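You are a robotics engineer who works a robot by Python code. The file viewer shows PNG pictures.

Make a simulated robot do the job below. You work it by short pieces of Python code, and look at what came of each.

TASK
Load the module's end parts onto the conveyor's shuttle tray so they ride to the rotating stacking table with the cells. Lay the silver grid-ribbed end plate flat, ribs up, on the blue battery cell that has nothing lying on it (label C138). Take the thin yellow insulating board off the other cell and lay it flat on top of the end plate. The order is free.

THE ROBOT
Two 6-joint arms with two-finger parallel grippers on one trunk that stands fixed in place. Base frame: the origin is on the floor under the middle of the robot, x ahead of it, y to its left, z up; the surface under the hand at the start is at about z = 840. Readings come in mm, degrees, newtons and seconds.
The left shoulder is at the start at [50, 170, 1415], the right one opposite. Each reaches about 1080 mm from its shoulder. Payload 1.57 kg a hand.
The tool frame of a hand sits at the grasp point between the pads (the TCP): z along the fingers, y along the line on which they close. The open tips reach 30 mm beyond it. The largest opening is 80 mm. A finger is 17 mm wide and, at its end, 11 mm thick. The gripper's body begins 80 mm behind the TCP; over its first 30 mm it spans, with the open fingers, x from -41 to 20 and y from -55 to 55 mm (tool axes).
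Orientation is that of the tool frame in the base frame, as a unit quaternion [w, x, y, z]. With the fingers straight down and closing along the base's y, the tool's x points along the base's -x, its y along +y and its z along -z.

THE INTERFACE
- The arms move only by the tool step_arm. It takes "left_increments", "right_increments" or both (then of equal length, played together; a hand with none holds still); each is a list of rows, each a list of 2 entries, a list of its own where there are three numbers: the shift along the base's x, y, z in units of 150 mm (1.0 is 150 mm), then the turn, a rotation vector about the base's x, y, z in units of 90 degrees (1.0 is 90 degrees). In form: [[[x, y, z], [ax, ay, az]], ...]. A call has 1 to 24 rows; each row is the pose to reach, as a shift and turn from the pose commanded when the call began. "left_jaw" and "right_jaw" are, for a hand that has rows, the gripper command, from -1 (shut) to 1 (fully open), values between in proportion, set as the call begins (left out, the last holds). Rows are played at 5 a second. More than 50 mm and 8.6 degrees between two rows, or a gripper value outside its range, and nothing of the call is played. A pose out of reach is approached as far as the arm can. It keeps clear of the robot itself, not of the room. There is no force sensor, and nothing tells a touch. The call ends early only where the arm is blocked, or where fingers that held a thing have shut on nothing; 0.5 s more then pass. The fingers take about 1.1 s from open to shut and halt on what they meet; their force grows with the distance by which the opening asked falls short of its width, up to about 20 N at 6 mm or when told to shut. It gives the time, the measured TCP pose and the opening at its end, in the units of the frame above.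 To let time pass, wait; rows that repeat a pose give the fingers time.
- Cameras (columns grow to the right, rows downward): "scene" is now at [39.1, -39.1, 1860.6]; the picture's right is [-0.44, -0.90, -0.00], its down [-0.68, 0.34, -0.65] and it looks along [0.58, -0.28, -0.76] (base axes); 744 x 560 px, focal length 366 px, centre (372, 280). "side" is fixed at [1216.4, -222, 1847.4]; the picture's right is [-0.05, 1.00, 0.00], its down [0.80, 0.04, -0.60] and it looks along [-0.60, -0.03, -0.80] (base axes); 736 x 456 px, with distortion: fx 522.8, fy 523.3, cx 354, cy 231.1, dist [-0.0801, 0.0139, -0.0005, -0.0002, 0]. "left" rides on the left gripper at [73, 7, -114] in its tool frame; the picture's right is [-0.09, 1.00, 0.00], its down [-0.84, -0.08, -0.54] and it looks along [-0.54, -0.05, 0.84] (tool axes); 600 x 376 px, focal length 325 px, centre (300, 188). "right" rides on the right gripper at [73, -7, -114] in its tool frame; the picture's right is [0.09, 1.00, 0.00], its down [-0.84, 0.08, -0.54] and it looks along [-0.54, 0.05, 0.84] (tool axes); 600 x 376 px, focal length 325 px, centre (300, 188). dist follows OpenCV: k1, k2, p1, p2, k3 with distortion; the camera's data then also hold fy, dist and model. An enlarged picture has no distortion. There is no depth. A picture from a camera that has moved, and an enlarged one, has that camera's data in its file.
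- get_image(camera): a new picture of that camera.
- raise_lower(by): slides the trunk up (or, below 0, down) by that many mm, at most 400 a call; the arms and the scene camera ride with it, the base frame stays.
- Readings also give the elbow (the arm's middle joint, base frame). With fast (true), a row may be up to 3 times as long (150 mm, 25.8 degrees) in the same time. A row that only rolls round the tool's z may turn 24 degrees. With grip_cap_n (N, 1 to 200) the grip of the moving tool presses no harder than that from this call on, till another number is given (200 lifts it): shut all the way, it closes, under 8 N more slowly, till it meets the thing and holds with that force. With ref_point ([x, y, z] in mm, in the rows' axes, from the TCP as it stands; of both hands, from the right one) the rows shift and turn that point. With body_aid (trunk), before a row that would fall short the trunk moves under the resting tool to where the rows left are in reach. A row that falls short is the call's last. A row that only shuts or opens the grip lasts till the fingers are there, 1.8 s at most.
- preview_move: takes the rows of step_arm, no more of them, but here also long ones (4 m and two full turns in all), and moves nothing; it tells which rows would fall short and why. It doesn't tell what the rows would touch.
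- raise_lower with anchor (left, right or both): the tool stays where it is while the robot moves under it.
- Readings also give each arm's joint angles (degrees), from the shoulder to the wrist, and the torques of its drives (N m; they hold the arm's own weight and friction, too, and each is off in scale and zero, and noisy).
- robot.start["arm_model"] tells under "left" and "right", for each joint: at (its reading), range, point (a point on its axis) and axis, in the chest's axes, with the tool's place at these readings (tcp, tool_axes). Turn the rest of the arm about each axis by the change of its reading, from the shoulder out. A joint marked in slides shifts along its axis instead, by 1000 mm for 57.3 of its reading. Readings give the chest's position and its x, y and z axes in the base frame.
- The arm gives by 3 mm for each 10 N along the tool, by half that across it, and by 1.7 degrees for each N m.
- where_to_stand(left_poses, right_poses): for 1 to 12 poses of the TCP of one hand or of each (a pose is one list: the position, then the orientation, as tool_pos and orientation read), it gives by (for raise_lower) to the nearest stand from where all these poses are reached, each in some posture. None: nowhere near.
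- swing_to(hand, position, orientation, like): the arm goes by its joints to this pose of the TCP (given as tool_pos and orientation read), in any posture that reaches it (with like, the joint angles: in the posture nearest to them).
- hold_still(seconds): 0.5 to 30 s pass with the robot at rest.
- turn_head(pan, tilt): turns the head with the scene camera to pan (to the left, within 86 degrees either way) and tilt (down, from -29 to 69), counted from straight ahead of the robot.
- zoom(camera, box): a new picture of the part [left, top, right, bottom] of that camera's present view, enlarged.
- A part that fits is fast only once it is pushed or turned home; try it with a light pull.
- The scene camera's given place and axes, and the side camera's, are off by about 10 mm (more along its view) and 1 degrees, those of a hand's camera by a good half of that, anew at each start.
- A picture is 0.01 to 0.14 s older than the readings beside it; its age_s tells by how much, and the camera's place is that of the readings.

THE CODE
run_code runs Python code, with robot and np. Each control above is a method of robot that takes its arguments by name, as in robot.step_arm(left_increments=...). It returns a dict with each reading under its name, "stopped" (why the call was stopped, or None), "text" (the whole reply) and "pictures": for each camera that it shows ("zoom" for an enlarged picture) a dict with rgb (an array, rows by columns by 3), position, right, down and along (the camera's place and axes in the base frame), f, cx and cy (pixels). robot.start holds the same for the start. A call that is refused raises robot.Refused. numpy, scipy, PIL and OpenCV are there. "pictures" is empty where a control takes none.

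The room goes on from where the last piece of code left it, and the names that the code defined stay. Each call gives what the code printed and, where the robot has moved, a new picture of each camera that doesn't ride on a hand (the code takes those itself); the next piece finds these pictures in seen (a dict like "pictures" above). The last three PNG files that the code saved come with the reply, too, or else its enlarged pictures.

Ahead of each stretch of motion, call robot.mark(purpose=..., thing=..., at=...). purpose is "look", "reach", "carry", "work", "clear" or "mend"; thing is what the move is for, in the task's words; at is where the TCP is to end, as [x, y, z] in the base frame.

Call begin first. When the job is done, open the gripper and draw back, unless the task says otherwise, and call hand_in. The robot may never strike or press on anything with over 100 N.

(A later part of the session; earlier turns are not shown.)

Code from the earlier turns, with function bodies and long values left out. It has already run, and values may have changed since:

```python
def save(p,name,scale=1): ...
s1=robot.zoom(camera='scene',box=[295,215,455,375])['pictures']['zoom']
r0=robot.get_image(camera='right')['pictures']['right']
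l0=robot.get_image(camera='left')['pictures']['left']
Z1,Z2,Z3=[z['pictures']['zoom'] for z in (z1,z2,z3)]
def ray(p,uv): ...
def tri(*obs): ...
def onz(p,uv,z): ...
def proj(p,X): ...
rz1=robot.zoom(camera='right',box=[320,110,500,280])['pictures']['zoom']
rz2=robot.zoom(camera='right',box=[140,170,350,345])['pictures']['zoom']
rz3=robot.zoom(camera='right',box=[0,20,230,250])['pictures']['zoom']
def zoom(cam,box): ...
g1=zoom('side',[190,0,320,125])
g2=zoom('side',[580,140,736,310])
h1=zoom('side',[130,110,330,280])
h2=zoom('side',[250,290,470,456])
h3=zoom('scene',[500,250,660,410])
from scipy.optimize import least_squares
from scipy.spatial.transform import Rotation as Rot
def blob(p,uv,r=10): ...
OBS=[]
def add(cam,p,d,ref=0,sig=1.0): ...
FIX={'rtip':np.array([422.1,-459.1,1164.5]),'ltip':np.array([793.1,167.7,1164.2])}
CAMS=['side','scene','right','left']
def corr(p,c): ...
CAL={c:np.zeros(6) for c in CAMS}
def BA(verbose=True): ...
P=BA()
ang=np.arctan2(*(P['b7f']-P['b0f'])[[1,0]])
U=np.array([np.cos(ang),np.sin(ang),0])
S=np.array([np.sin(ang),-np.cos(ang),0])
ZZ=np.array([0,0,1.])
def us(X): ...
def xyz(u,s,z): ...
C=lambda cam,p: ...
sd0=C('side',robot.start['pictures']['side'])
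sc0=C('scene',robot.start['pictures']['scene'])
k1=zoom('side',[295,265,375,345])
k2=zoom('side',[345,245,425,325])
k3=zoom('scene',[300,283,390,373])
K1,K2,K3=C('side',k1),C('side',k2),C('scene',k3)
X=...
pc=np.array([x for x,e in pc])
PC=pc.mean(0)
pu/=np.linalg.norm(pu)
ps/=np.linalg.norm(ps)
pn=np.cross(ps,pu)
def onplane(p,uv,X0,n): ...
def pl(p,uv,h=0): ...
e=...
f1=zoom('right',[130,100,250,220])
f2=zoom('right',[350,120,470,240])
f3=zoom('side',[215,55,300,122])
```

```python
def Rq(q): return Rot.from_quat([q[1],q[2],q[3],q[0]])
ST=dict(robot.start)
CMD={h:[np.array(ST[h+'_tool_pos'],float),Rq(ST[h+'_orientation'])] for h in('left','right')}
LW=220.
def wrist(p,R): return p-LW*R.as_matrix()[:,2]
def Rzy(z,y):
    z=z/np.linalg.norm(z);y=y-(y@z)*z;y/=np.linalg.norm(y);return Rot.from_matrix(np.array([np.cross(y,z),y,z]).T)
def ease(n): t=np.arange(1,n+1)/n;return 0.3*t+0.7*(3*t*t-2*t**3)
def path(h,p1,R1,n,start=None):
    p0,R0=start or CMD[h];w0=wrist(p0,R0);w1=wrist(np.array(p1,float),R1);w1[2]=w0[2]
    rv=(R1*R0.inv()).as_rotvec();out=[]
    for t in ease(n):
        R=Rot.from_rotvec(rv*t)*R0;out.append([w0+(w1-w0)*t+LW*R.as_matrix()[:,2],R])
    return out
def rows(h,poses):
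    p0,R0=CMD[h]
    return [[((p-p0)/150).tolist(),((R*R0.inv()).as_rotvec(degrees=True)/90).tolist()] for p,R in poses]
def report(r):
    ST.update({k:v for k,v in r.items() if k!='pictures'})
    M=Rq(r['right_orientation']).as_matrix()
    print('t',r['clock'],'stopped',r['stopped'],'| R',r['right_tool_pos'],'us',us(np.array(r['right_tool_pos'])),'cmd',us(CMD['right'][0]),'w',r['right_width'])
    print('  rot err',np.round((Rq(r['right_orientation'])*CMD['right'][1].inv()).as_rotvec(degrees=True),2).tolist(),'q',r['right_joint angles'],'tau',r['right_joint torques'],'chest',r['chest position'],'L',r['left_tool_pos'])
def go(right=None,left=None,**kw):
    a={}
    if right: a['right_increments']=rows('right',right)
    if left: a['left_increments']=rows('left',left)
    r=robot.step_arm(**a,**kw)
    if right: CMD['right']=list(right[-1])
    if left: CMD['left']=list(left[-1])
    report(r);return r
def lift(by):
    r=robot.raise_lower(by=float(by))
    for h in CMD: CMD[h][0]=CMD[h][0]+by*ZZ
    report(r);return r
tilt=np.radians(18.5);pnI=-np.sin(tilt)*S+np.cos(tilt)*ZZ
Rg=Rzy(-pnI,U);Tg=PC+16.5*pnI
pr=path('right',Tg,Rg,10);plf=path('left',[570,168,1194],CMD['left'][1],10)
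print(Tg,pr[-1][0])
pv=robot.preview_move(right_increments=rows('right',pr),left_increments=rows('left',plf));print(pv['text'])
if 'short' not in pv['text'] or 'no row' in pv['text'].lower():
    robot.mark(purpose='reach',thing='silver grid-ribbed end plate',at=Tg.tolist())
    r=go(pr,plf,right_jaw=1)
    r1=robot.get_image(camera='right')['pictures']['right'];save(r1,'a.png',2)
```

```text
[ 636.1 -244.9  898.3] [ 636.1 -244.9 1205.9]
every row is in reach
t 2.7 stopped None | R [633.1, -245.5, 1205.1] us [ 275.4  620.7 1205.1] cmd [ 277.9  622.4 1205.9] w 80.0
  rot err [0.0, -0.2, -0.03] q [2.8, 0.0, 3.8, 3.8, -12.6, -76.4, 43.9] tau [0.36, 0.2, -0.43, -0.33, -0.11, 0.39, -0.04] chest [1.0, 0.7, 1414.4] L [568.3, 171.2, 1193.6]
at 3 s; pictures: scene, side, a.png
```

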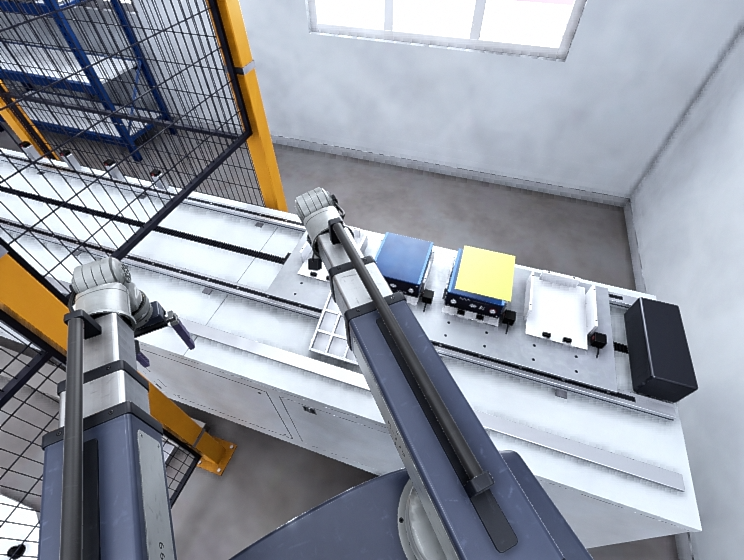

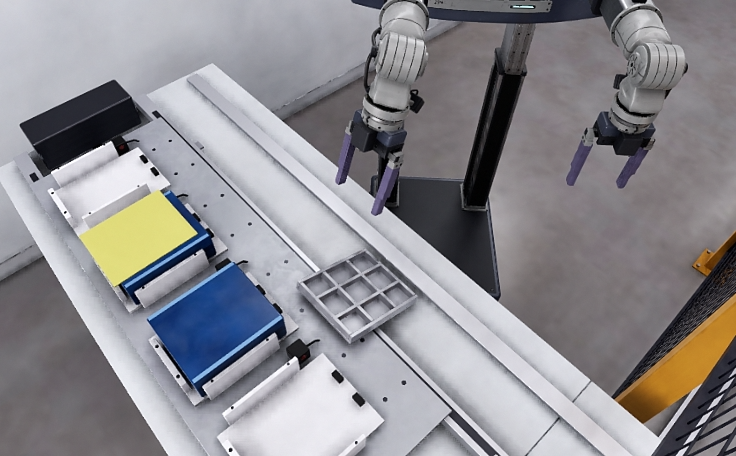

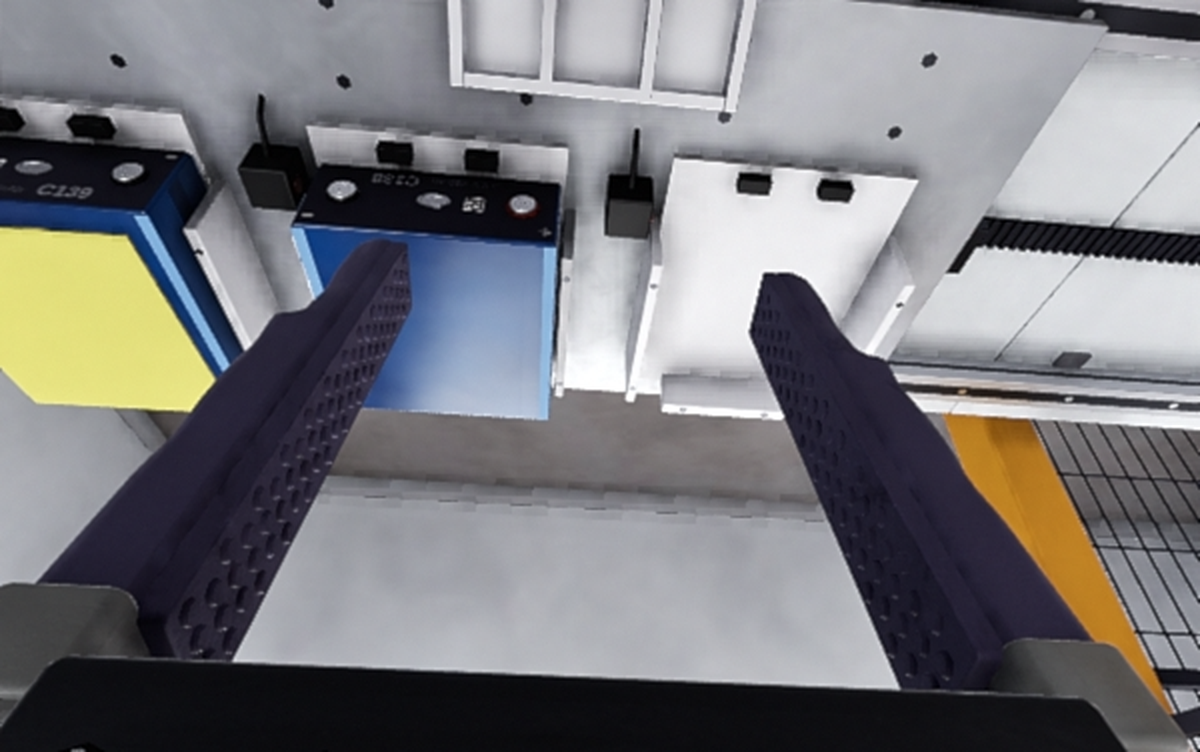

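```python
CMD['right'][0]=CMD['right'][0]+np.array([-1.1,0.5,0.5]);CMD['left'][0]=CMD['left'][0]+np.array([-0.5,2.3,0.8])
s2=zoom('scene',[432,235,532,335]);save(s2,'b.png')
g4=zoom('side',[320,130,420,225]);save(g4,'c.png');T1=np.array(r['right_tool_pos'])
r=lift(-260)
r2=robot.get_image(camera='right')['pictures']['right'];save(r2,'a.png',2)
print(r1['position'],r2['position'])
```

```text
t 6.2 stopped None | R [633.5, -244.7, 946.1] us [276.3 620.4 946.1] cmd [277.5 621.3 946.4] w 80.0
  rot err [0.29, -0.06, 0.14] q [2.8, 0.0, 3.8, 3.8, -12.6, -76.4, 43.9] tau [0.34, 0.19, 0.22, 0.35, -0.16, 0.24, 0.01] chest [-0.6, 0.5, 1154.8] L [569.7, 171.2, 934.6]
[ 554.3 -174.8 1290.3] [ 552.8 -175.1 1033.5]
at 6 s; pictures: scene, side, b.png, c.png, a.png
```

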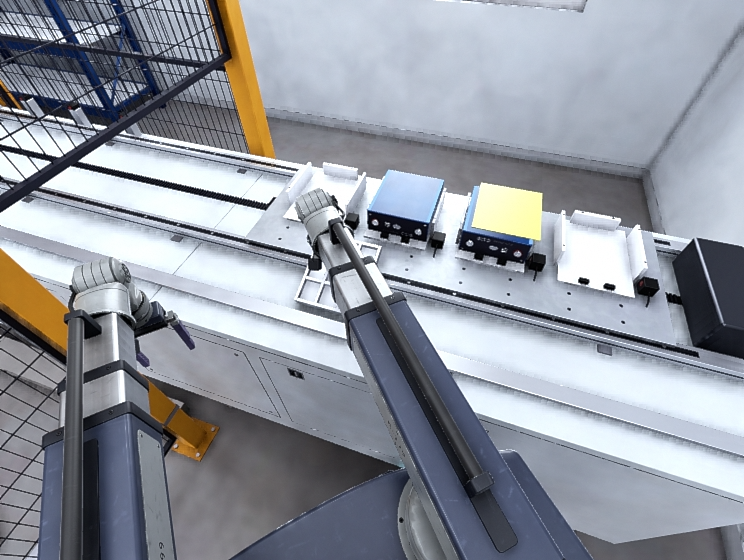

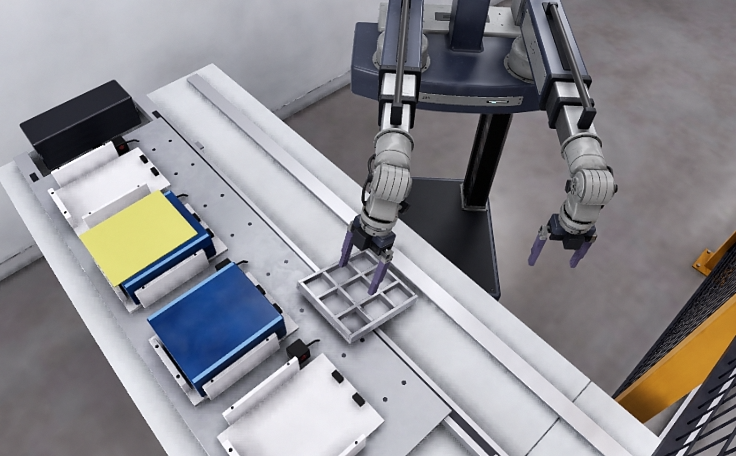

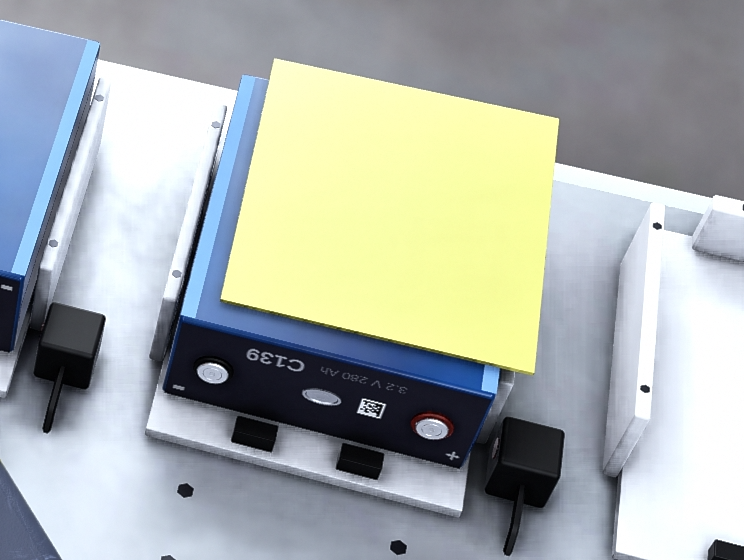

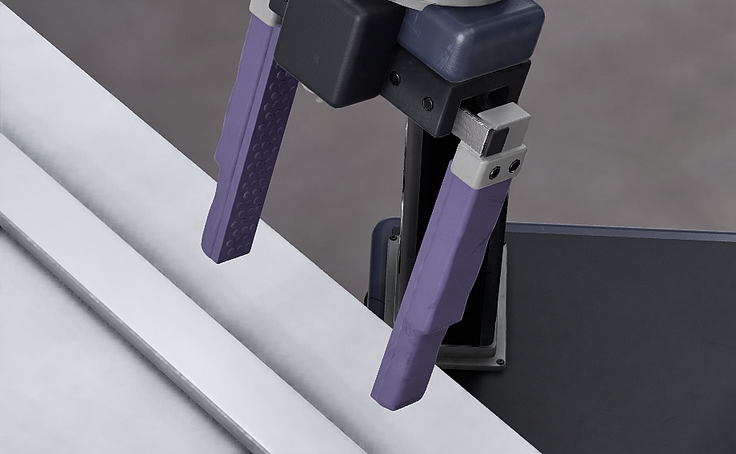

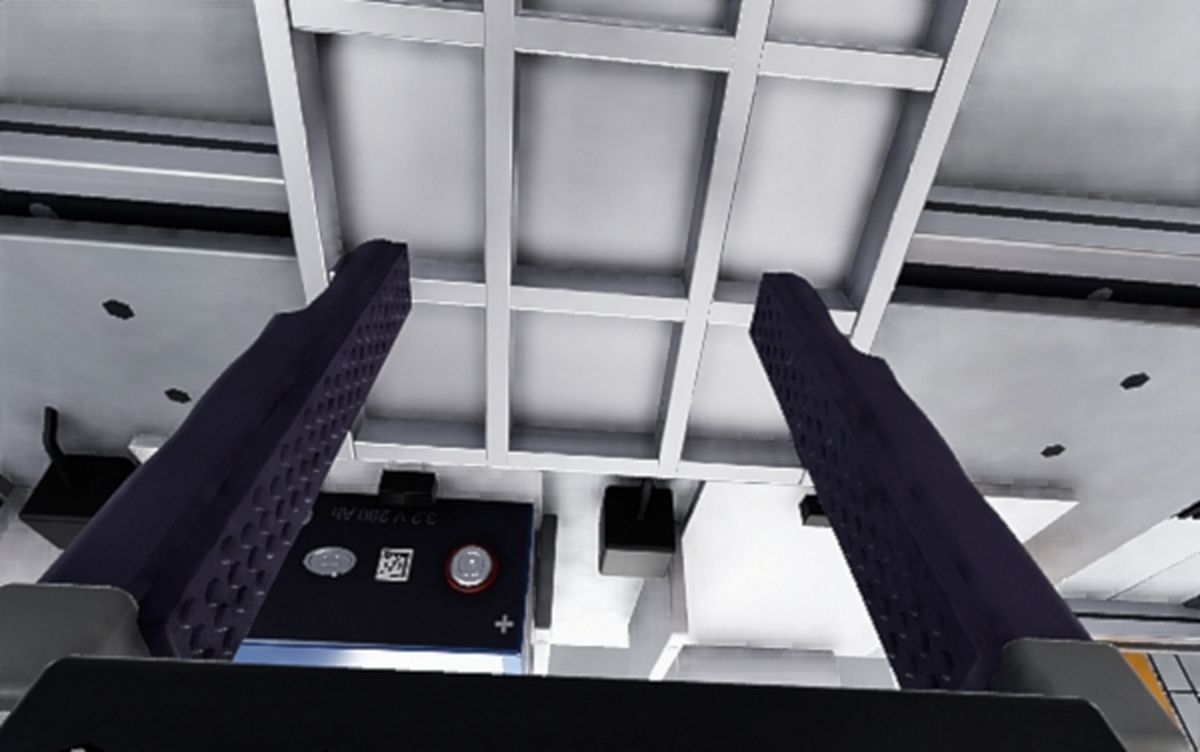

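```python
g5=zoom('side',[320,235,410,315]);save(g5,'a.png')
s3=zoom('scene',[450,175,560,285]);save(s3,'b.png')
s4=zoom('scene',[355,160,465,270]);save(s4,'c.png')
print(s2['position'],s3['position'],s3['along'],s3['right'],s2['along'],s2['right'])
MOUNT=np.array([[0.0925,0.9957,0],[-0.8375,0.078,-0.541],[-0.5385,0.05,0.841]]).T
u_,_,v_=np.linalg.svd(MOUNT);MOUNT=u_@v_
def handcam(p,T,R):
    q=dict(p);M=R.as_matrix();q['position']=np.array(T)+M@np.array([73,-7,-114.]);q['right'],q['down'],q['along']=(M@MOUNT).T;return q
I=Rot.identity()
for p,uvs,y in[(f1,[(343,67),(350,168)],-40),(f2,[(212,50),(188,150)],40)]:
    for cal in (np.zeros(6),CAL['right']):
        q=corr(handcam(p,np.zeros(3),I),cal)
        print([onz(q,uv,30) for uv in uvs])
```

```text
[  39.   -38.5 1860.6] [  38.8  -38.4 1600.9] [ 0.6 -0.3 -0.8] [-0.4 -0.9  0. ] [ 0.6 -0.3 -0.8] [-0.4 -0.9  0. ]
[array([ 13.3, -46.4,  30. ]), array([ -3.4, -46.5,  30. ])]
[array([ 11.3, -40.5,  30. ]), array([ -4.9, -40.6,  30. ])]
[array([13.8, 37.8, 30. ]), array([-3.7, 37.9, 30. ])]
[array([11.4, 41.4, 30. ]), array([-5.7, 41.5, 30. ])]
at 6 s; pictures: a.png, b.png, c.png
```

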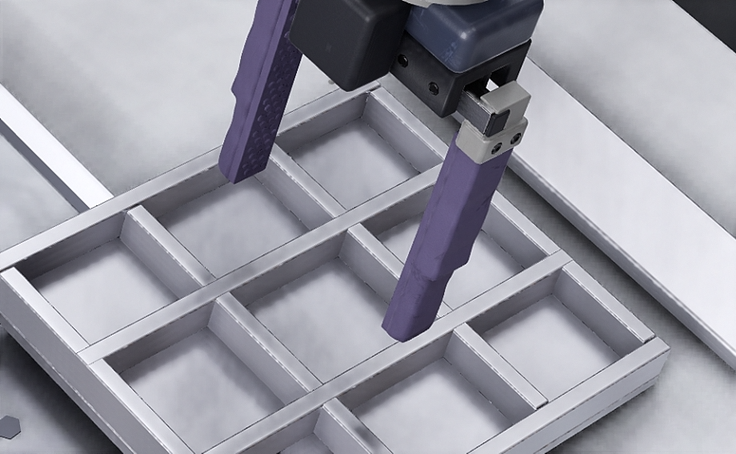

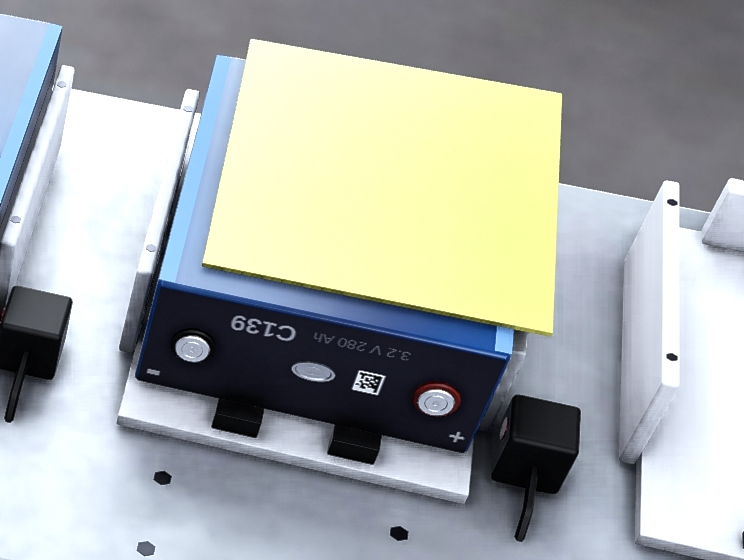

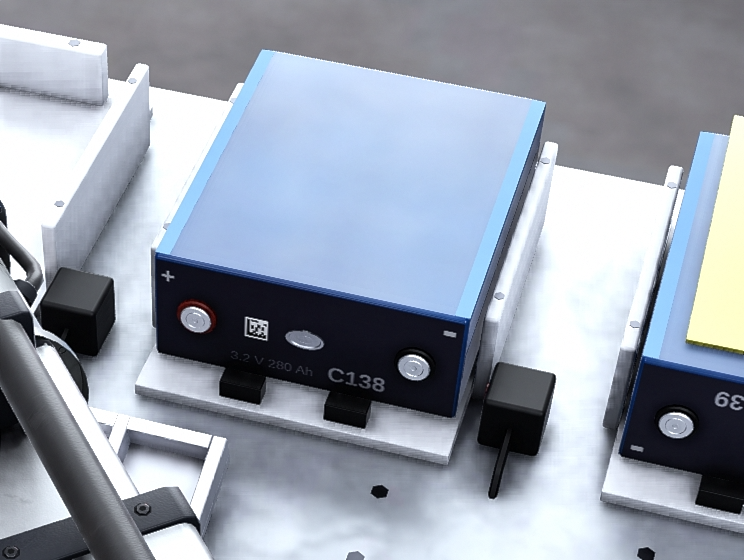

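```python
R0=Rq([0,0,1,0]);T0=np.array([421.3,-458.7,1195.]);T1=np.array([634.0,-244.7,1206.]);T2=np.array([634.0,-244.7,946.2])
cache={}
for i,o in enumerate(OBS):
    if o[0]=='right':
        if id(o[1]) not in cache: cache[id(o[1])]=handcam(o[1],T0,R0)
        OBS[i]=(o[0],cache[id(o[1])])+o[2:]
OBS[:]=[o for o in OBS if o[2][0]!='p' and o[2] not in('rtip','ltip')]
H1=handcam(r1,T1,Rg);H2=handcam(r2,T2,Rg)
half=lambda d:{k:(a/2,b/2) for k,(a,b) in d.items()}
add('right',H1,half({'b3f':(118,60),'b4f':(343,81),'b7n':(929,60),'b7f':(894,132)}),7,0.5)
add('right',H2,half({'b4n':(118,309),'b4f':(177,395),'b7n':(1135,381),'b7f':(1053,451)}),10,0.7)
add('right',H1,half({'c0':(292,227),'c1':(557,247),'c2':(548,419),'y1':(128,236),'y3':(35,402),'p3':(450,86),'p2':(736,112)}),0,1)
add('side',k2,{'p0':(256,17),'p1':(556,290)},0,2);add('side',k1,{'p2':(466,410),'p3':(158,90)},0,2)
add('scene',k3,{'p0':(471,517),'p1':(143,413),'p2':(280,46),'p3':(592,128)},0,2)
# top corners of the centre pocket
add('right',H2,half({'q0':(516,53),'q1':(728,72),'q2':(688,298),'q3':(511,286)}),0,1)
add('side',k2,{'q0':(232,173),'q1':(325,261),'q2':(208,327),'q3':(115,236)},0,2)
add('side',Z3,{'y1':(509,180),'y2':(268,329)},0,1.5)
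add('scene',s2,{'y0':(535,372),'y1':(221,298),'y2':(275,59),'y3':(559,119)},0,1.5)
add('scene',s3,{'y0':(553,331),'y1':(203,263),'y2':(251,39),'y3':(562,94)},0,1.5)
add('scene',s2,{'b3f':(185,490),'b2f':(398,547)},12,0.7);add('scene',s3,{'b3f':(162,478),'b2f':(399,533)},14,0.7);add('scene',s4,{'b4f':(379,491)},14,0.7)
add('scene',s4,{'c0':(469,320),'c1':(157,254),'c2':(262,50),'c3':(546,102)},0,2.5)
F1=handcam(f1,T0,R0);F2=handcam(f2,T0,R0)
add('right',F1,{'fa':(343,67),'fb':(350,168)},0,3);add('right',F2,{'fc':(212,50),'fd':(188,150)},0,3)
for k,v in {'fa':(8.3,-40,30),'fb':(-8.3,-40,30),'fc':(8.3,40,30),'fd':(-8.3,40,30)}.items():
    FIX[k]=T0+R0.apply(v);FIX[k+'1']=T1+Rg.apply(v);FIX[k+'2']=T2+Rg.apply(v)
add('side',f3,{'fb':(244,408),'fa':(254,372)},0,4);add('side',g4,{'fb1':(218,264),'fa1':(250,252),'fd1':(371,395)},0,3);add('side',g5,{'fb2':(234,184),'fa2':(265,168),'fd2':(381,326)},0,3)
P=BA(False)
for k in P:
    if k[0]!='b' or k[1]=='4':print(k,us(P[k]))
Q=np.mean([P['q%d'%i] for i in range(4)],0);PP=np.mean([P['p%d'%i] for i in range(4)],0);print(us(Q),us(PP),'in tool',Rg.inv().apply(Q-T2),Rg.inv().apply(PP-T2))
```

```text
side [-3.09, -1.14, -2.5, 0.03, -0.13, -0.06] [2.04, 1.81, 1.46, 0.1, 0.11, 0.08]
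scene [4.73, -7.38, 5.8, -0.72, 0.18, 0.72] [1.65, 1.79, 1.21, 0.08, 0.08, 0.06]
right [1.87, 4.05, 8.88, 0.11, 0.55, 0.71] [0.36, 0.32, 0.56, 0.06, 0.06, 0.07]
left [2.6, -1.98, 2.85, 0.12, 0.27, 0.12] [3.35, 2.89, 5.03, 0.32, 0.32, 0.34]
rms 0.4849013769127215 [('right', 'b4f', [-2.6, -2.8])]
b4f [117.1 750.9 870.6]
b4n [117.  700.7 870.6]
c0 [ 92.  808.6 949.9]
c1 [262.8 809.6 949.8]
c2 [ 263.  1010.   949.7]
c3 [  90.3 1009.8  949.7]
p0 [195.1 531.1 846.1]
p1 [369.  532.5 848.1]
p2 [368.4 725.3 911.2]
p3 [195.6 725.2 911.2]
q0 [256.2 599.4 869.8]
q1 [308.4 599.3 869.1]
q2 [308.2 658.6 888.1]
q3 [255.7 658.9 888.1]
y0 [-190.4  828.   953.6]
y1 [-18.8 826.9 952.3]
y2 [ -17.  1026.1  953.1]
y3 [-188.3 1027.5  953.3]
[282.1 629.1 878.8] [282.  628.5 879.2] in tool [13.5  5.5 66.6] [13.9  5.4 66. ]
at 6 s; pictures: none, as the robot has not moved
```

```python
Tg=PP+17*pnI
robot.mark(purpose='reach',thing='silver grid-ribbed end plate',at=Tg.tolist())
CMD['right'][0]=T2.copy()
r=go(path('right',Tg,Rg,2))
r=lift(Tg[2]-CMD['right'][0][2])
r3=robot.get_image(camera='right')['pictures']['right'];save(r3,'a.png',2)
g6=zoom('side',[320,245,410,325]);save(g6,'b.png')
```

```text
t 7.1 stopped None | R [637.2, -243.5, 945.8] us [279.7 622.2 945.8] cmd [282.  623.1 946.2] w 80.0
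  rot err [0.04, -0.07, 0.11] q [2.6, 0.0, 4.0, 4.0, -12.7, -76.4, 44.1] tau [-0.12, 0.18, -0.16, -0.11, -0.18, 0.32, 0.02] chest [-0.6, 0.5, 1154.7] L [569.7, 171.1, 934.5]
t 8.3 stopped None | R [638.4, -242.5, 894.3] us [281.3 622.3 894.3] cmd [282.  623.1 895.3] w 80.0
  rot err [-0.01, -0.2, 0.07] q [2.5, 0.0, 4.0, 4.0, -12.7, -76.4, 44.2] tau [-0.06, 0.19, 0.31, 0.4, -0.15, 0.25, 0.0] chest [1.4, -0.2, 1102.8] L [569.0, 170.5, 883.9]
at 8 s; pictures: scene, side, a.png, b.png
```

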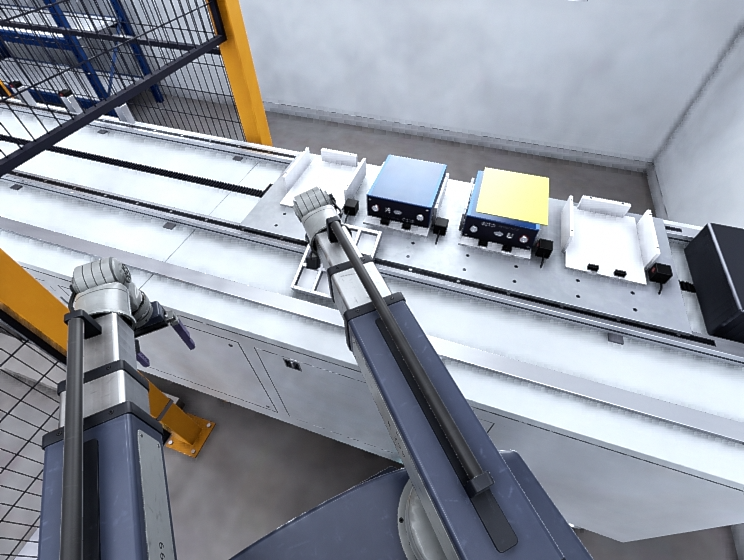

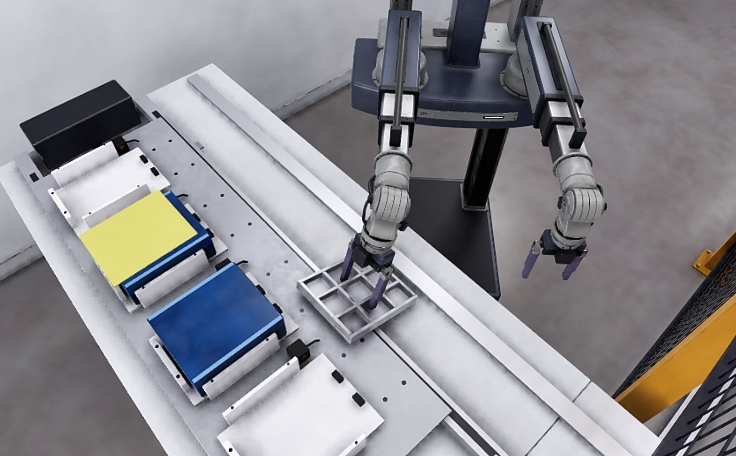

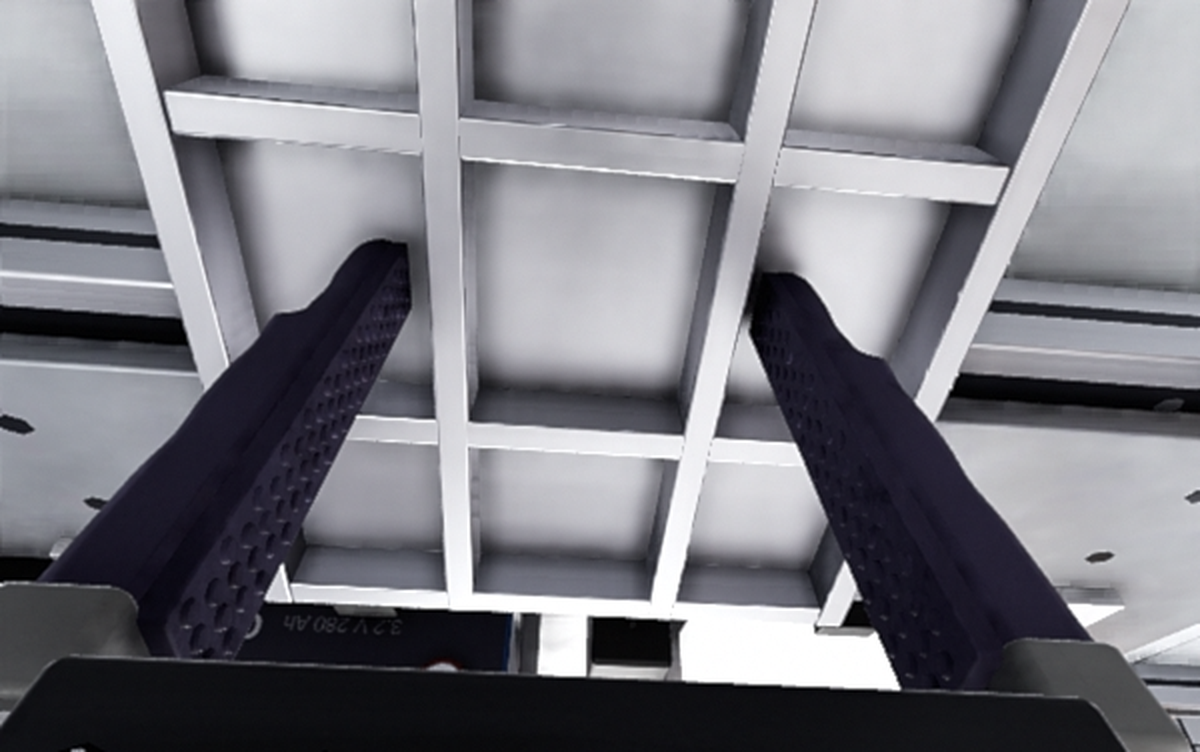

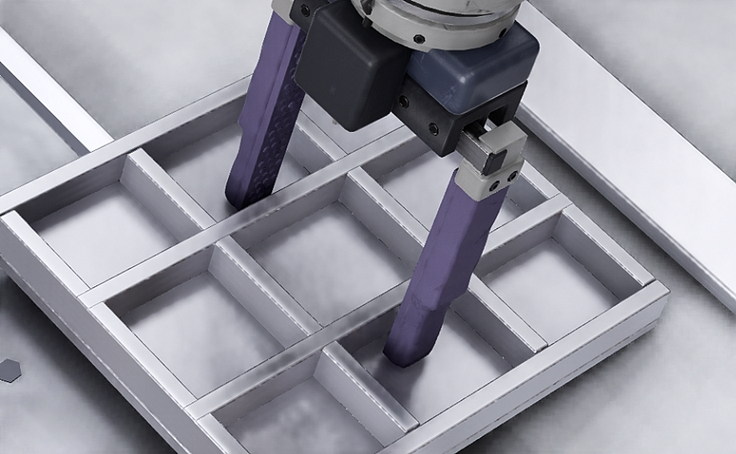

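```python
def plate_in_tool(p,pts):
    q=C('right',handcam(p,np.zeros(3),I))
    obj=np.array([[31.2,-26.2,0],[31.2,26.2,0],[-31.2,26.2,0],[-31.2,-26.2,0]])
    f=lambda x:np.concatenate([proj(q,x[:3]+Rot.from_rotvec(x[3:],degrees=True).apply(o))-np.array(uv) for o,uv in zip(obj,pts)])
    so=least_squares(f,[0,0,17,0,0,0]);return so.x,so.fun
print(plate_in_tool(r3,np.array([(462,157),(736,184),(684,436),(469,421)])/2))
r=go([CMD['right']],right_jaw=-1)
if 58<r['right_width']<70:
    CC=np.mean([P['c%d'%i] for i in range(4)],0);print(us(CC))
    robot.mark(purpose='carry',thing='silver grid-ribbed end plate',at=(CC+39*ZZ).tolist())
    r=lift(127)
r4=robot.get_image(camera='right')['pictures']['right'];save(r4,'a.png',2)
g7=zoom('side',[280,180,430,330]);save(g7,'b.png')
```

```text
(array([ 0.3,  0.4, 17.1, -0.9,  0.9,  0.2]), array([ 0.1,  0.4,  0.1, -0.4, -0.1,  0.2, -0.2, -0.2]))
t 9.7 stopped None | R [638.6, -242.4, 894.2] us [281.5 622.4 894.2] cmd [282.  623.1 895.3] w 67.8
  rot err [0.14, -0.12, 0.13] q [2.5, 0.0, 4.0, 4.0, -12.7, -76.4, 44.1] tau [1.2, 0.18, -0.2, -0.24, -0.74, 0.14, 0.01] chest [1.4, 0.0, 1102.8] L [569.1, 170.8, 883.8]
[177.  909.5 949.8]
t 11.8 stopped None | R [639.6, -242.9, 1022.0] us [ 281.8  623.4 1022. ] cmd [ 282.   623.1 1022.3] w 67.8
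  rot err [0.1, 0.02, -0.0] q [2.5, 0.0, 4.0, 4.0, -12.8, -76.4, 44.2] tau [-0.24, 0.18, -0.37, -0.23, -0.78, 1.09, 0.04] chest [0.5, -1.4, 1230.4] L [570.8, 170.9, 1009.8]
at 12 s; pictures: scene, side, a.png, b.png
```

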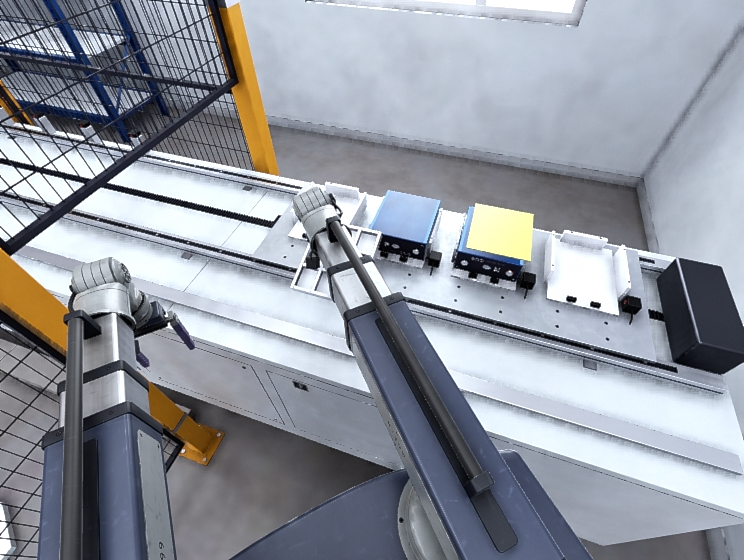

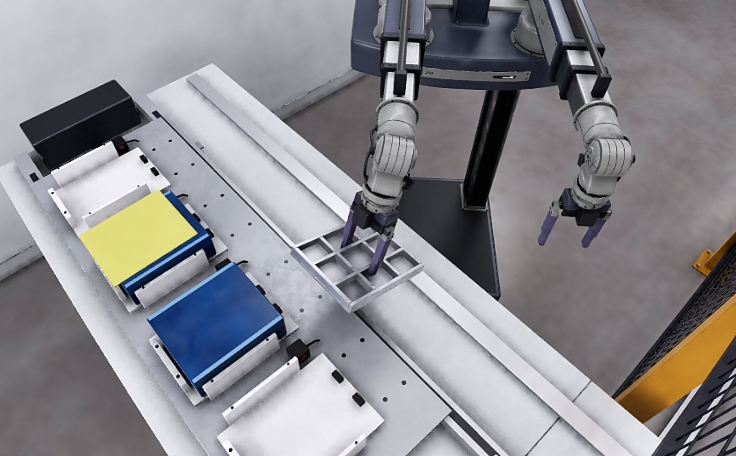

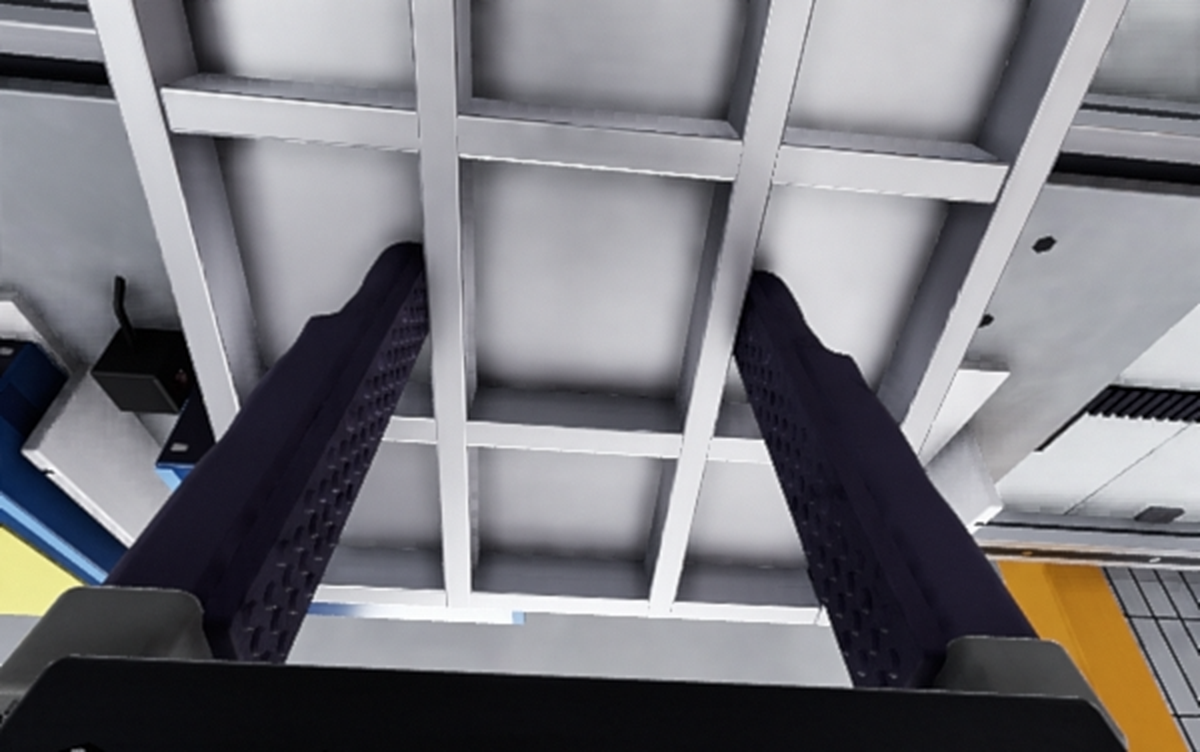

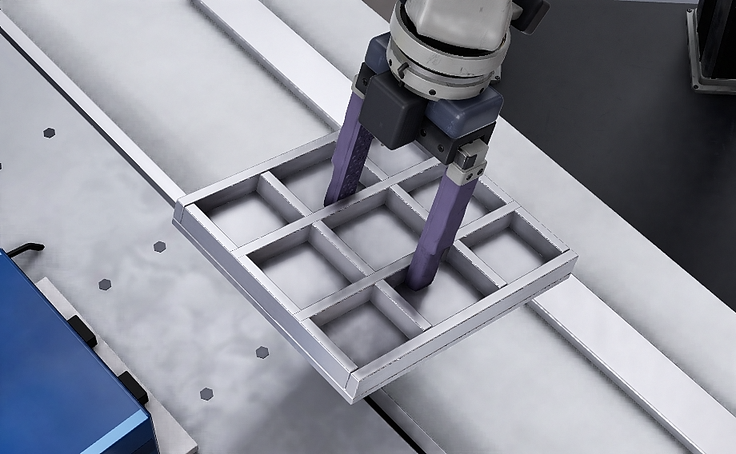

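```python
Rp=Rzy(-ZZ,U);Tp=CC+39*ZZ
pr=path('right',Tp,Rp,13)
pv=robot.preview_move(right_increments=rows('right',pr));print(pv['text'])
if pv['text'].startswith('every'):
    r=go(pr)
r5=robot.get_image(camera='right')['pictures']['right'];save(r5,'a.png',2)
g8=zoom('side',[130,235,305,405]);save(g8,'b.png')
s5=zoom('scene',[355,170,465,280]);save(s5,'c.png')
```

```text
every row is in reach
t 15.0 stopped None | R [767.0, -521.5, 1010.0] us [ 175.5  910.7 1010. ] cmd [ 177.   909.5 1010.9] w 67.8
  rot err [0.13, 0.32, 0.09] q [26.0, 0.0, 11.4, 11.4, -0.1, -90.1, 19.0] tau [0.19, 0.18, -0.47, -0.28, 0.07, -0.19, -0.01] chest [0.9, -1.2, 1231.6] L [570.0, 169.9, 1010.3]
at 15 s; pictures: scene, side, a.png, b.png, c.png
```

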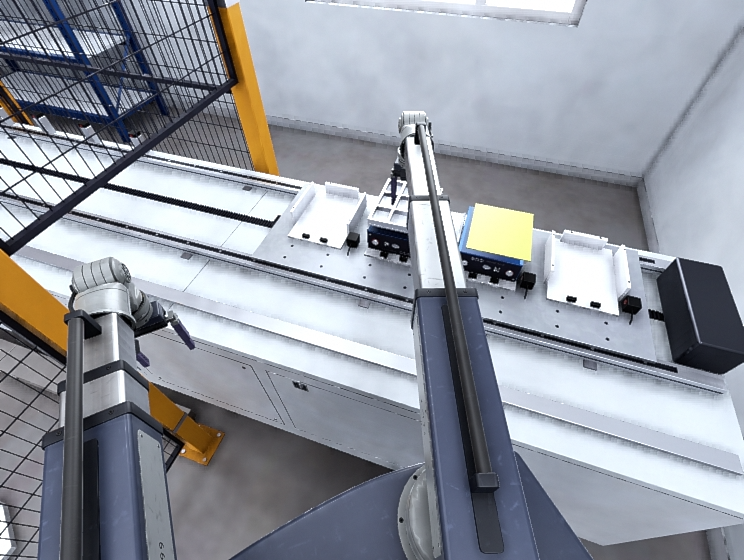

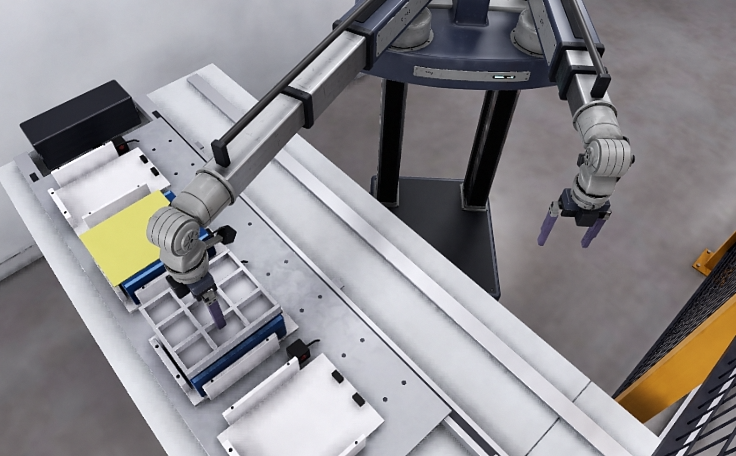

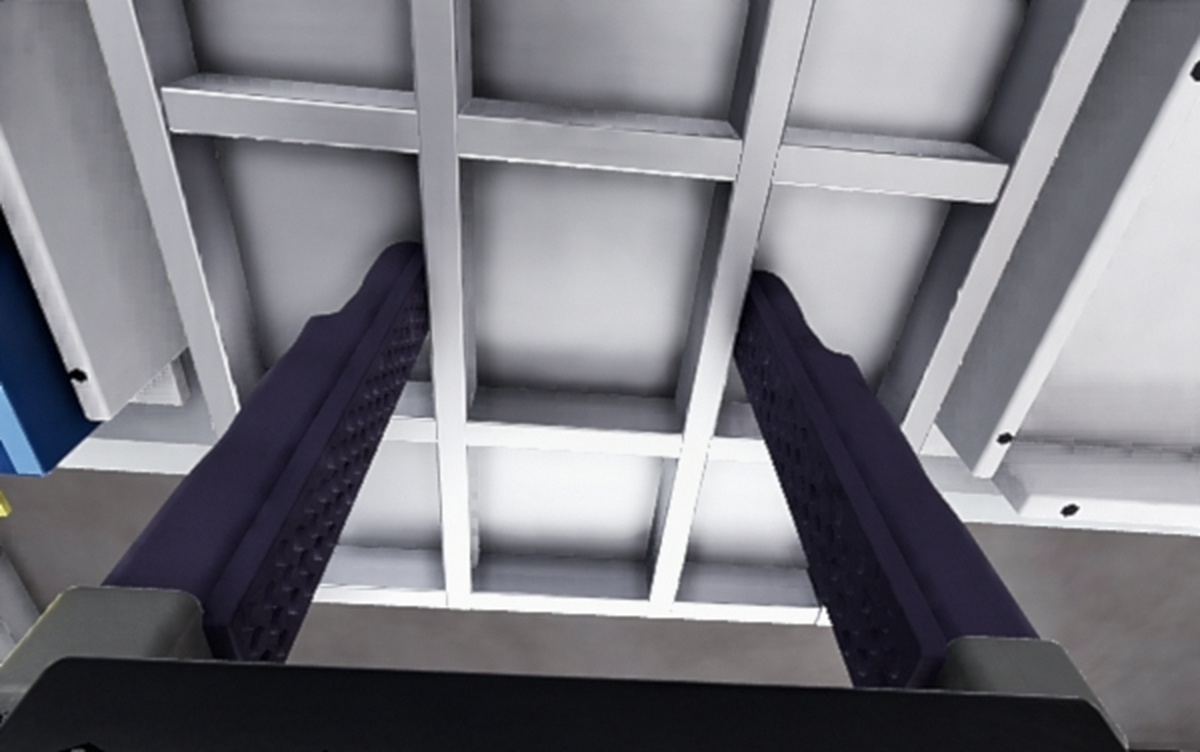

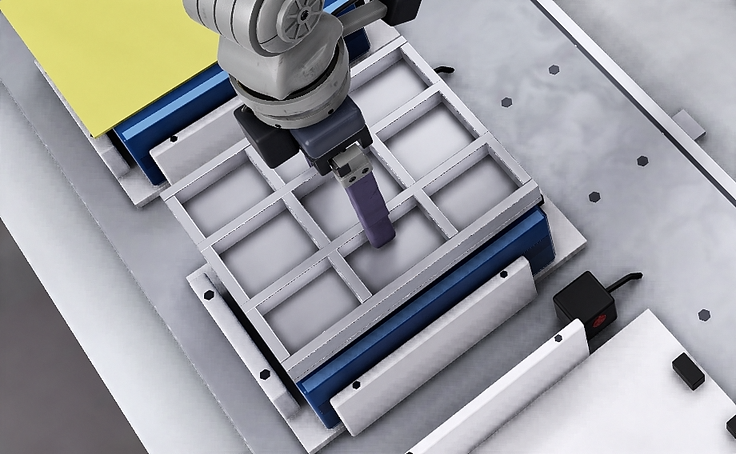

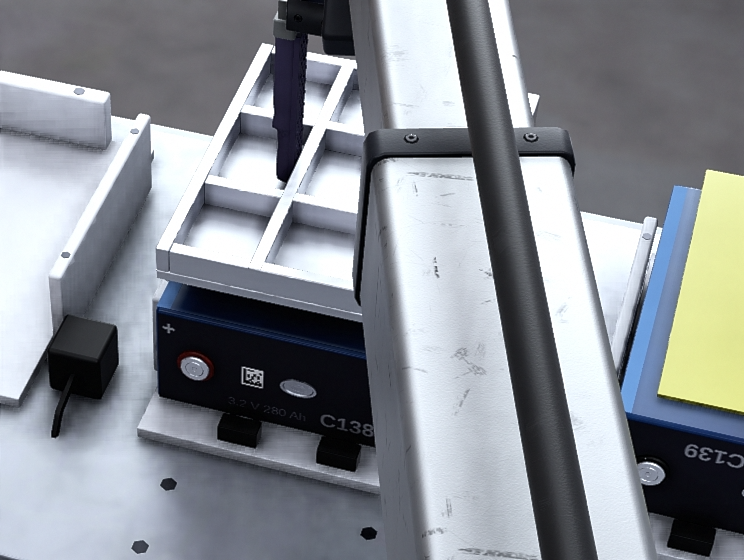

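```python
G8,S5=C('side',g8),C('scene',s5)
for a,b in [((540,184),(156,249)),((286,372),(263,44)),((160,195),(539,95))]:
    X,e=tri((G8,a),(S5,b));print(us(X),np.round(e,1))
print(us(onz(G8,(402,36),993)))
X,e=tri((G8,(544,203)),(S5,(158,277)));print('bottom',us(X),np.round(e,1))
X,e=tri((G8,(546,214)),(S5,(157,308)));print('cell',us(X),np.round(e,1))
```

```text
[262.3 807.7 995.4] [0.2 0.2]
[ 261.8 1012.9  991.9] [0.3 0.3]
[  89.6 1012.4  993.1] [0. 0.]
[ 88.1 808.6 993. ]
bottom [263.4 809.7 972.2] [1.5 1.5]
cell [262.4 808.3 951.1] [0. 0.]
at 15 s; pictures: none, as the robot has not moved
```

```python
r=lift(-21.5)
robot.mark(purpose='clear',thing='silver grid-ribbed end plate',at=(CMD['right'][0]+32*ZZ).tolist())
r=go([CMD['right']],right_jaw=1)
r=lift(32)
g9=zoom('side',[130,240,305,410]);save(g9,'b.png')
s6=zoom('scene',[355,170,465,280]);save(s6,'c.png')
SH=np.array([50,-170.,0])
def FK(q,zw):
    # q: yaw, wrist radius, roll, pitch, tool roll
    Ry=Rot.from_euler('z',-q[0],degrees=True)
    R=Ry*Rot.from_euler('x',q[2],degrees=True)*Rot.from_euler('y',-(q[3]+90),degrees=True)*Rot.from_euler('z',-q[4],degrees=True)*R0
    w=SH+Ry.apply([q[1],0,0])+zw*ZZ
    return [w+LW*R.as_matrix()[:,2],R]
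p,R=FK([26.0,400+22.8*17.45,0,-90,19.1],wrist(*CMD['right'])[2]);print(p,CMD['right'][0],(R*Rp.inv()).as_rotvec(degrees=True))
```

```text
t 16.0 stopped None | R [769.1, -521.2, 991.4] us [177.2 912.  991.4] cmd [177.  909.5 989.4] w 67.8
  rot err [0.13, 0.32, 0.09] q [26.0, 0.0, 11.4, 11.4, -0.1, -90.1, 19.0] tau [-0.39, 0.18, -0.29, -0.21, 0.06, -0.1, 0.07] chest [2.0, -1.4, 1211.8] L [570.2, 170.0, 991.3]
t 17.6 stopped None | R [766.0, -519.9, 988.0] us [176.  908.9 988. ] cmd [177.  909.5 989.4] w 80.2
  rot err [0.13, 0.32, 0.09] q [26.0, 0.0, 11.4, 11.4, -0.1, -90.2, 19.0] tau [0.32, 0.19, 0.09, 0.17, 0.0, -0.02, -0.03] chest [0.2, -0.5, 1208.2] L [569.3, 169.4, 988.5]
t 18.8 stopped None | R [767.1, -519.7, 1020.3] us [ 176.9  909.5 1020.3] cmd [ 177.   909.5 1021.4] w 80.2
  rot err [0.13, 0.32, 0.09] q [26.0, 0.0, 11.4, 11.4, -0.1, -90.2, 19.0] tau [-0.09, 0.19, -0.51, -0.39, 0.0, -0.04, 0.01] chest [0.6, -1.0, 1242.8] L [570.2, 169.5, 1020.3]
[ 767.1 -519.8 1021.4] [ 767.2 -519.6 1021.4] [0. 0. 0.]
at 19 s; pictures: scene, side, b.png, c.png
```

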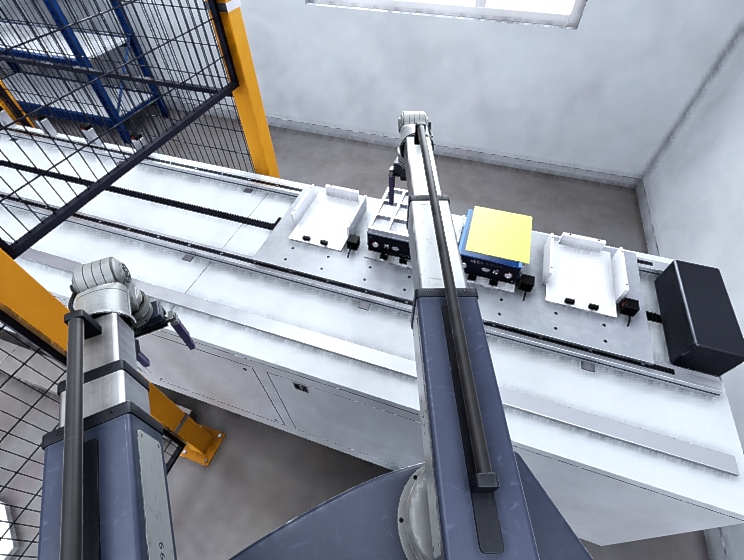

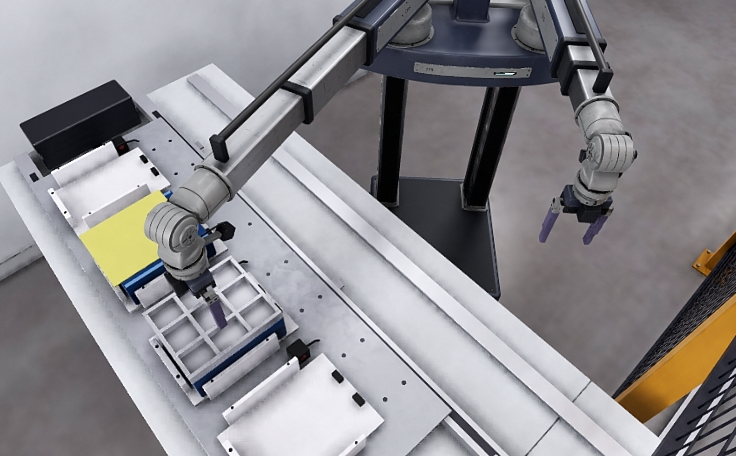

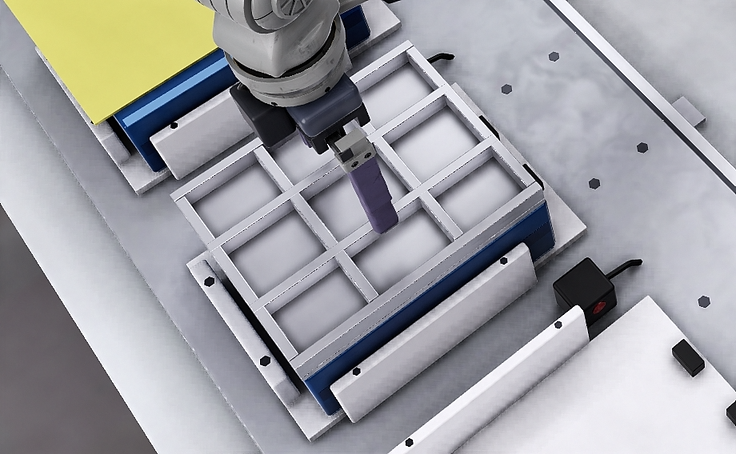

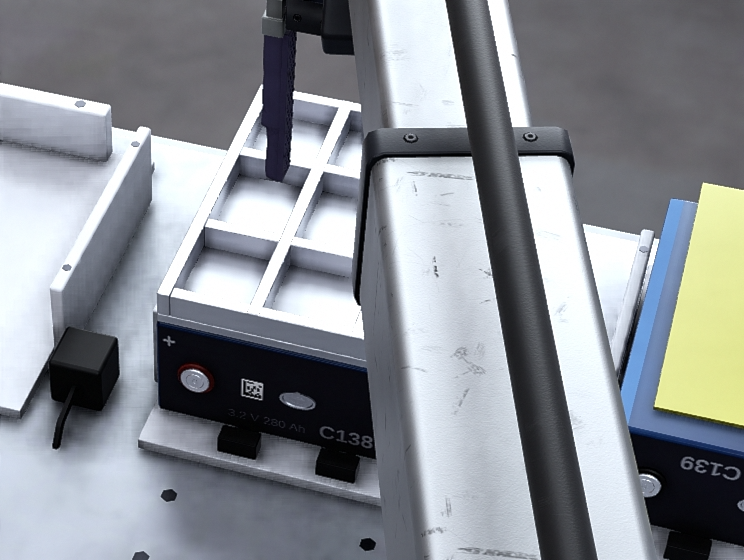

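```python
S2,S3=C('scene',s2),C('scene',s3)
print('cell2 corner',us(onz(S2,(497,394),950)),us(onz(S3,(511,356),950)),us(onz(S3,(160,282),950)))
X,e=tri((C('side',h1),(124,203)),(S2,(645,388)),(S3,(672,357)));print('bolt',us(X),np.round(e,1))
print('wall',us(onz(S2,(514,385),931)),us(onz(S3,(527,343),931)),us(tri((S2,(514,385)),(S3,(527,343)))[0]))
for a,b in [((503,417),(513,394)),((562,467),(580,434)),((497,453),(507,421)),((521,487),(532,468))]: print('sensor',us(tri((S2,a),(S3,b))[0]))
sdn,scn=C('side',seen['side']),C('scene',seen['scene'])
for dz in (-90,-110,-130): print('trunk corner',us(onz(scn,(510,452),1242+dz)),us(onz(scn,(590,557),1242+dz)))
Rb=Rzy(S,-ZZ)
def IKflat(T,R):
    w=wrist(T,R)-SH;yaw=-np.degrees(np.arctan2(w[1],w[0]));d=R.as_matrix()[:,2]
    return np.array([yaw,np.hypot(w[0],w[1]),-90,yaw+np.degrees(np.arctan2(d[1],d[0])),0])
Tpre=xyz(-185,762,955);qb=IKflat(Tpre,Rb);zw=wrist(*CMD['right'])[2]
p,R=FK(qb,zw);print(qb,us(p),(R*Rb.inv()).as_rotvec(degrees=True))
w=wrist(*CMD['right'])-SH;ya=-np.degrees(np.arctan2(w[1],w[0]));qa=np.array([ya,np.hypot(w[0],w[1]),0,-90,90-np.degrees(ang)-ya])
n=22;pr=[FK(qa+(qb-qa)*t,zw) for t in ease(n)]
pp=[CMD['right']]+pr
print(max(np.degrees((b[1]*a[1].inv()).magnitude()) for a,b in zip(pp,pp[1:])),max(np.linalg.norm(b[0]-a[0]) for a,b in zip(pp,pp[1:])))
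print([round((qa+(qb-qa)*t)[3],1) for t in ease(n)])
print(robot.preview_move(right_increments=rows('right',pr))['text'])
```

```text
cell2 corner [-173.3  809.9  950. ] [-172.6  808.4  950. ] [ -0.3 808.2 950. ]
bolt [-254.6  854.5  931.6] [0.4 0.3 0.5]
wall [-185.2  834.6  931. ] [-184.9  842.3  931. ] [-180.   817.   952.6]
sensor [-186.6  831.   905.5]
sensor [-215.7  793.5  922.9]
sensor [-181.4  792.5  921.9]
sensor [-204.   800.7  886.3]
trunk corner [-133.4  255.  1152. ] [-231.7  167.1 1152. ]
trunk corner [-138.4  262.1 1132. ] [-240.3  170.9 1132. ]
trunk corner [-143.3  269.1 1112. ] [-248.9  174.7 1112. ]
[ 59.7 399.1 -90.   14.6   0. ] [-185.   762.  1241.4] [ 0. -0. -0.]
8.161182186183606 40.864448095176705
[np.float64(-88.1), np.float64(-85.4), np.float64(-82.0), np.float64(-77.9), np.float64(-73.2), np.float64(-68.1), np.float64(-62.5), np.float64(-56.6), np.float64(-50.4), np.float64(-44.1), np.float64(-37.7), np.float64(-31.3), np.float64(-25.0), np.float64(-18.8), np.float64(-12.9), np.float64(-7.3), np.float64(-2.2), np.float64(2.5), np.float64(6.6), np.float64(10.0), np.float64(12.7), np.float64(14.6)]
right hand would fall short: row 22 (row 22: joint 2, 3 at its end (1 is at the shoulder); short by 11.0 mm and 2.0 degrees; no clear posture reaches the last pose from here; it does with the tool turned by [0.0, 0.0, 15.0] degrees about the base axes; with body_aid the robot looks for a place from which the rows are in reach)
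at 19 s; pictures: scene, side
```

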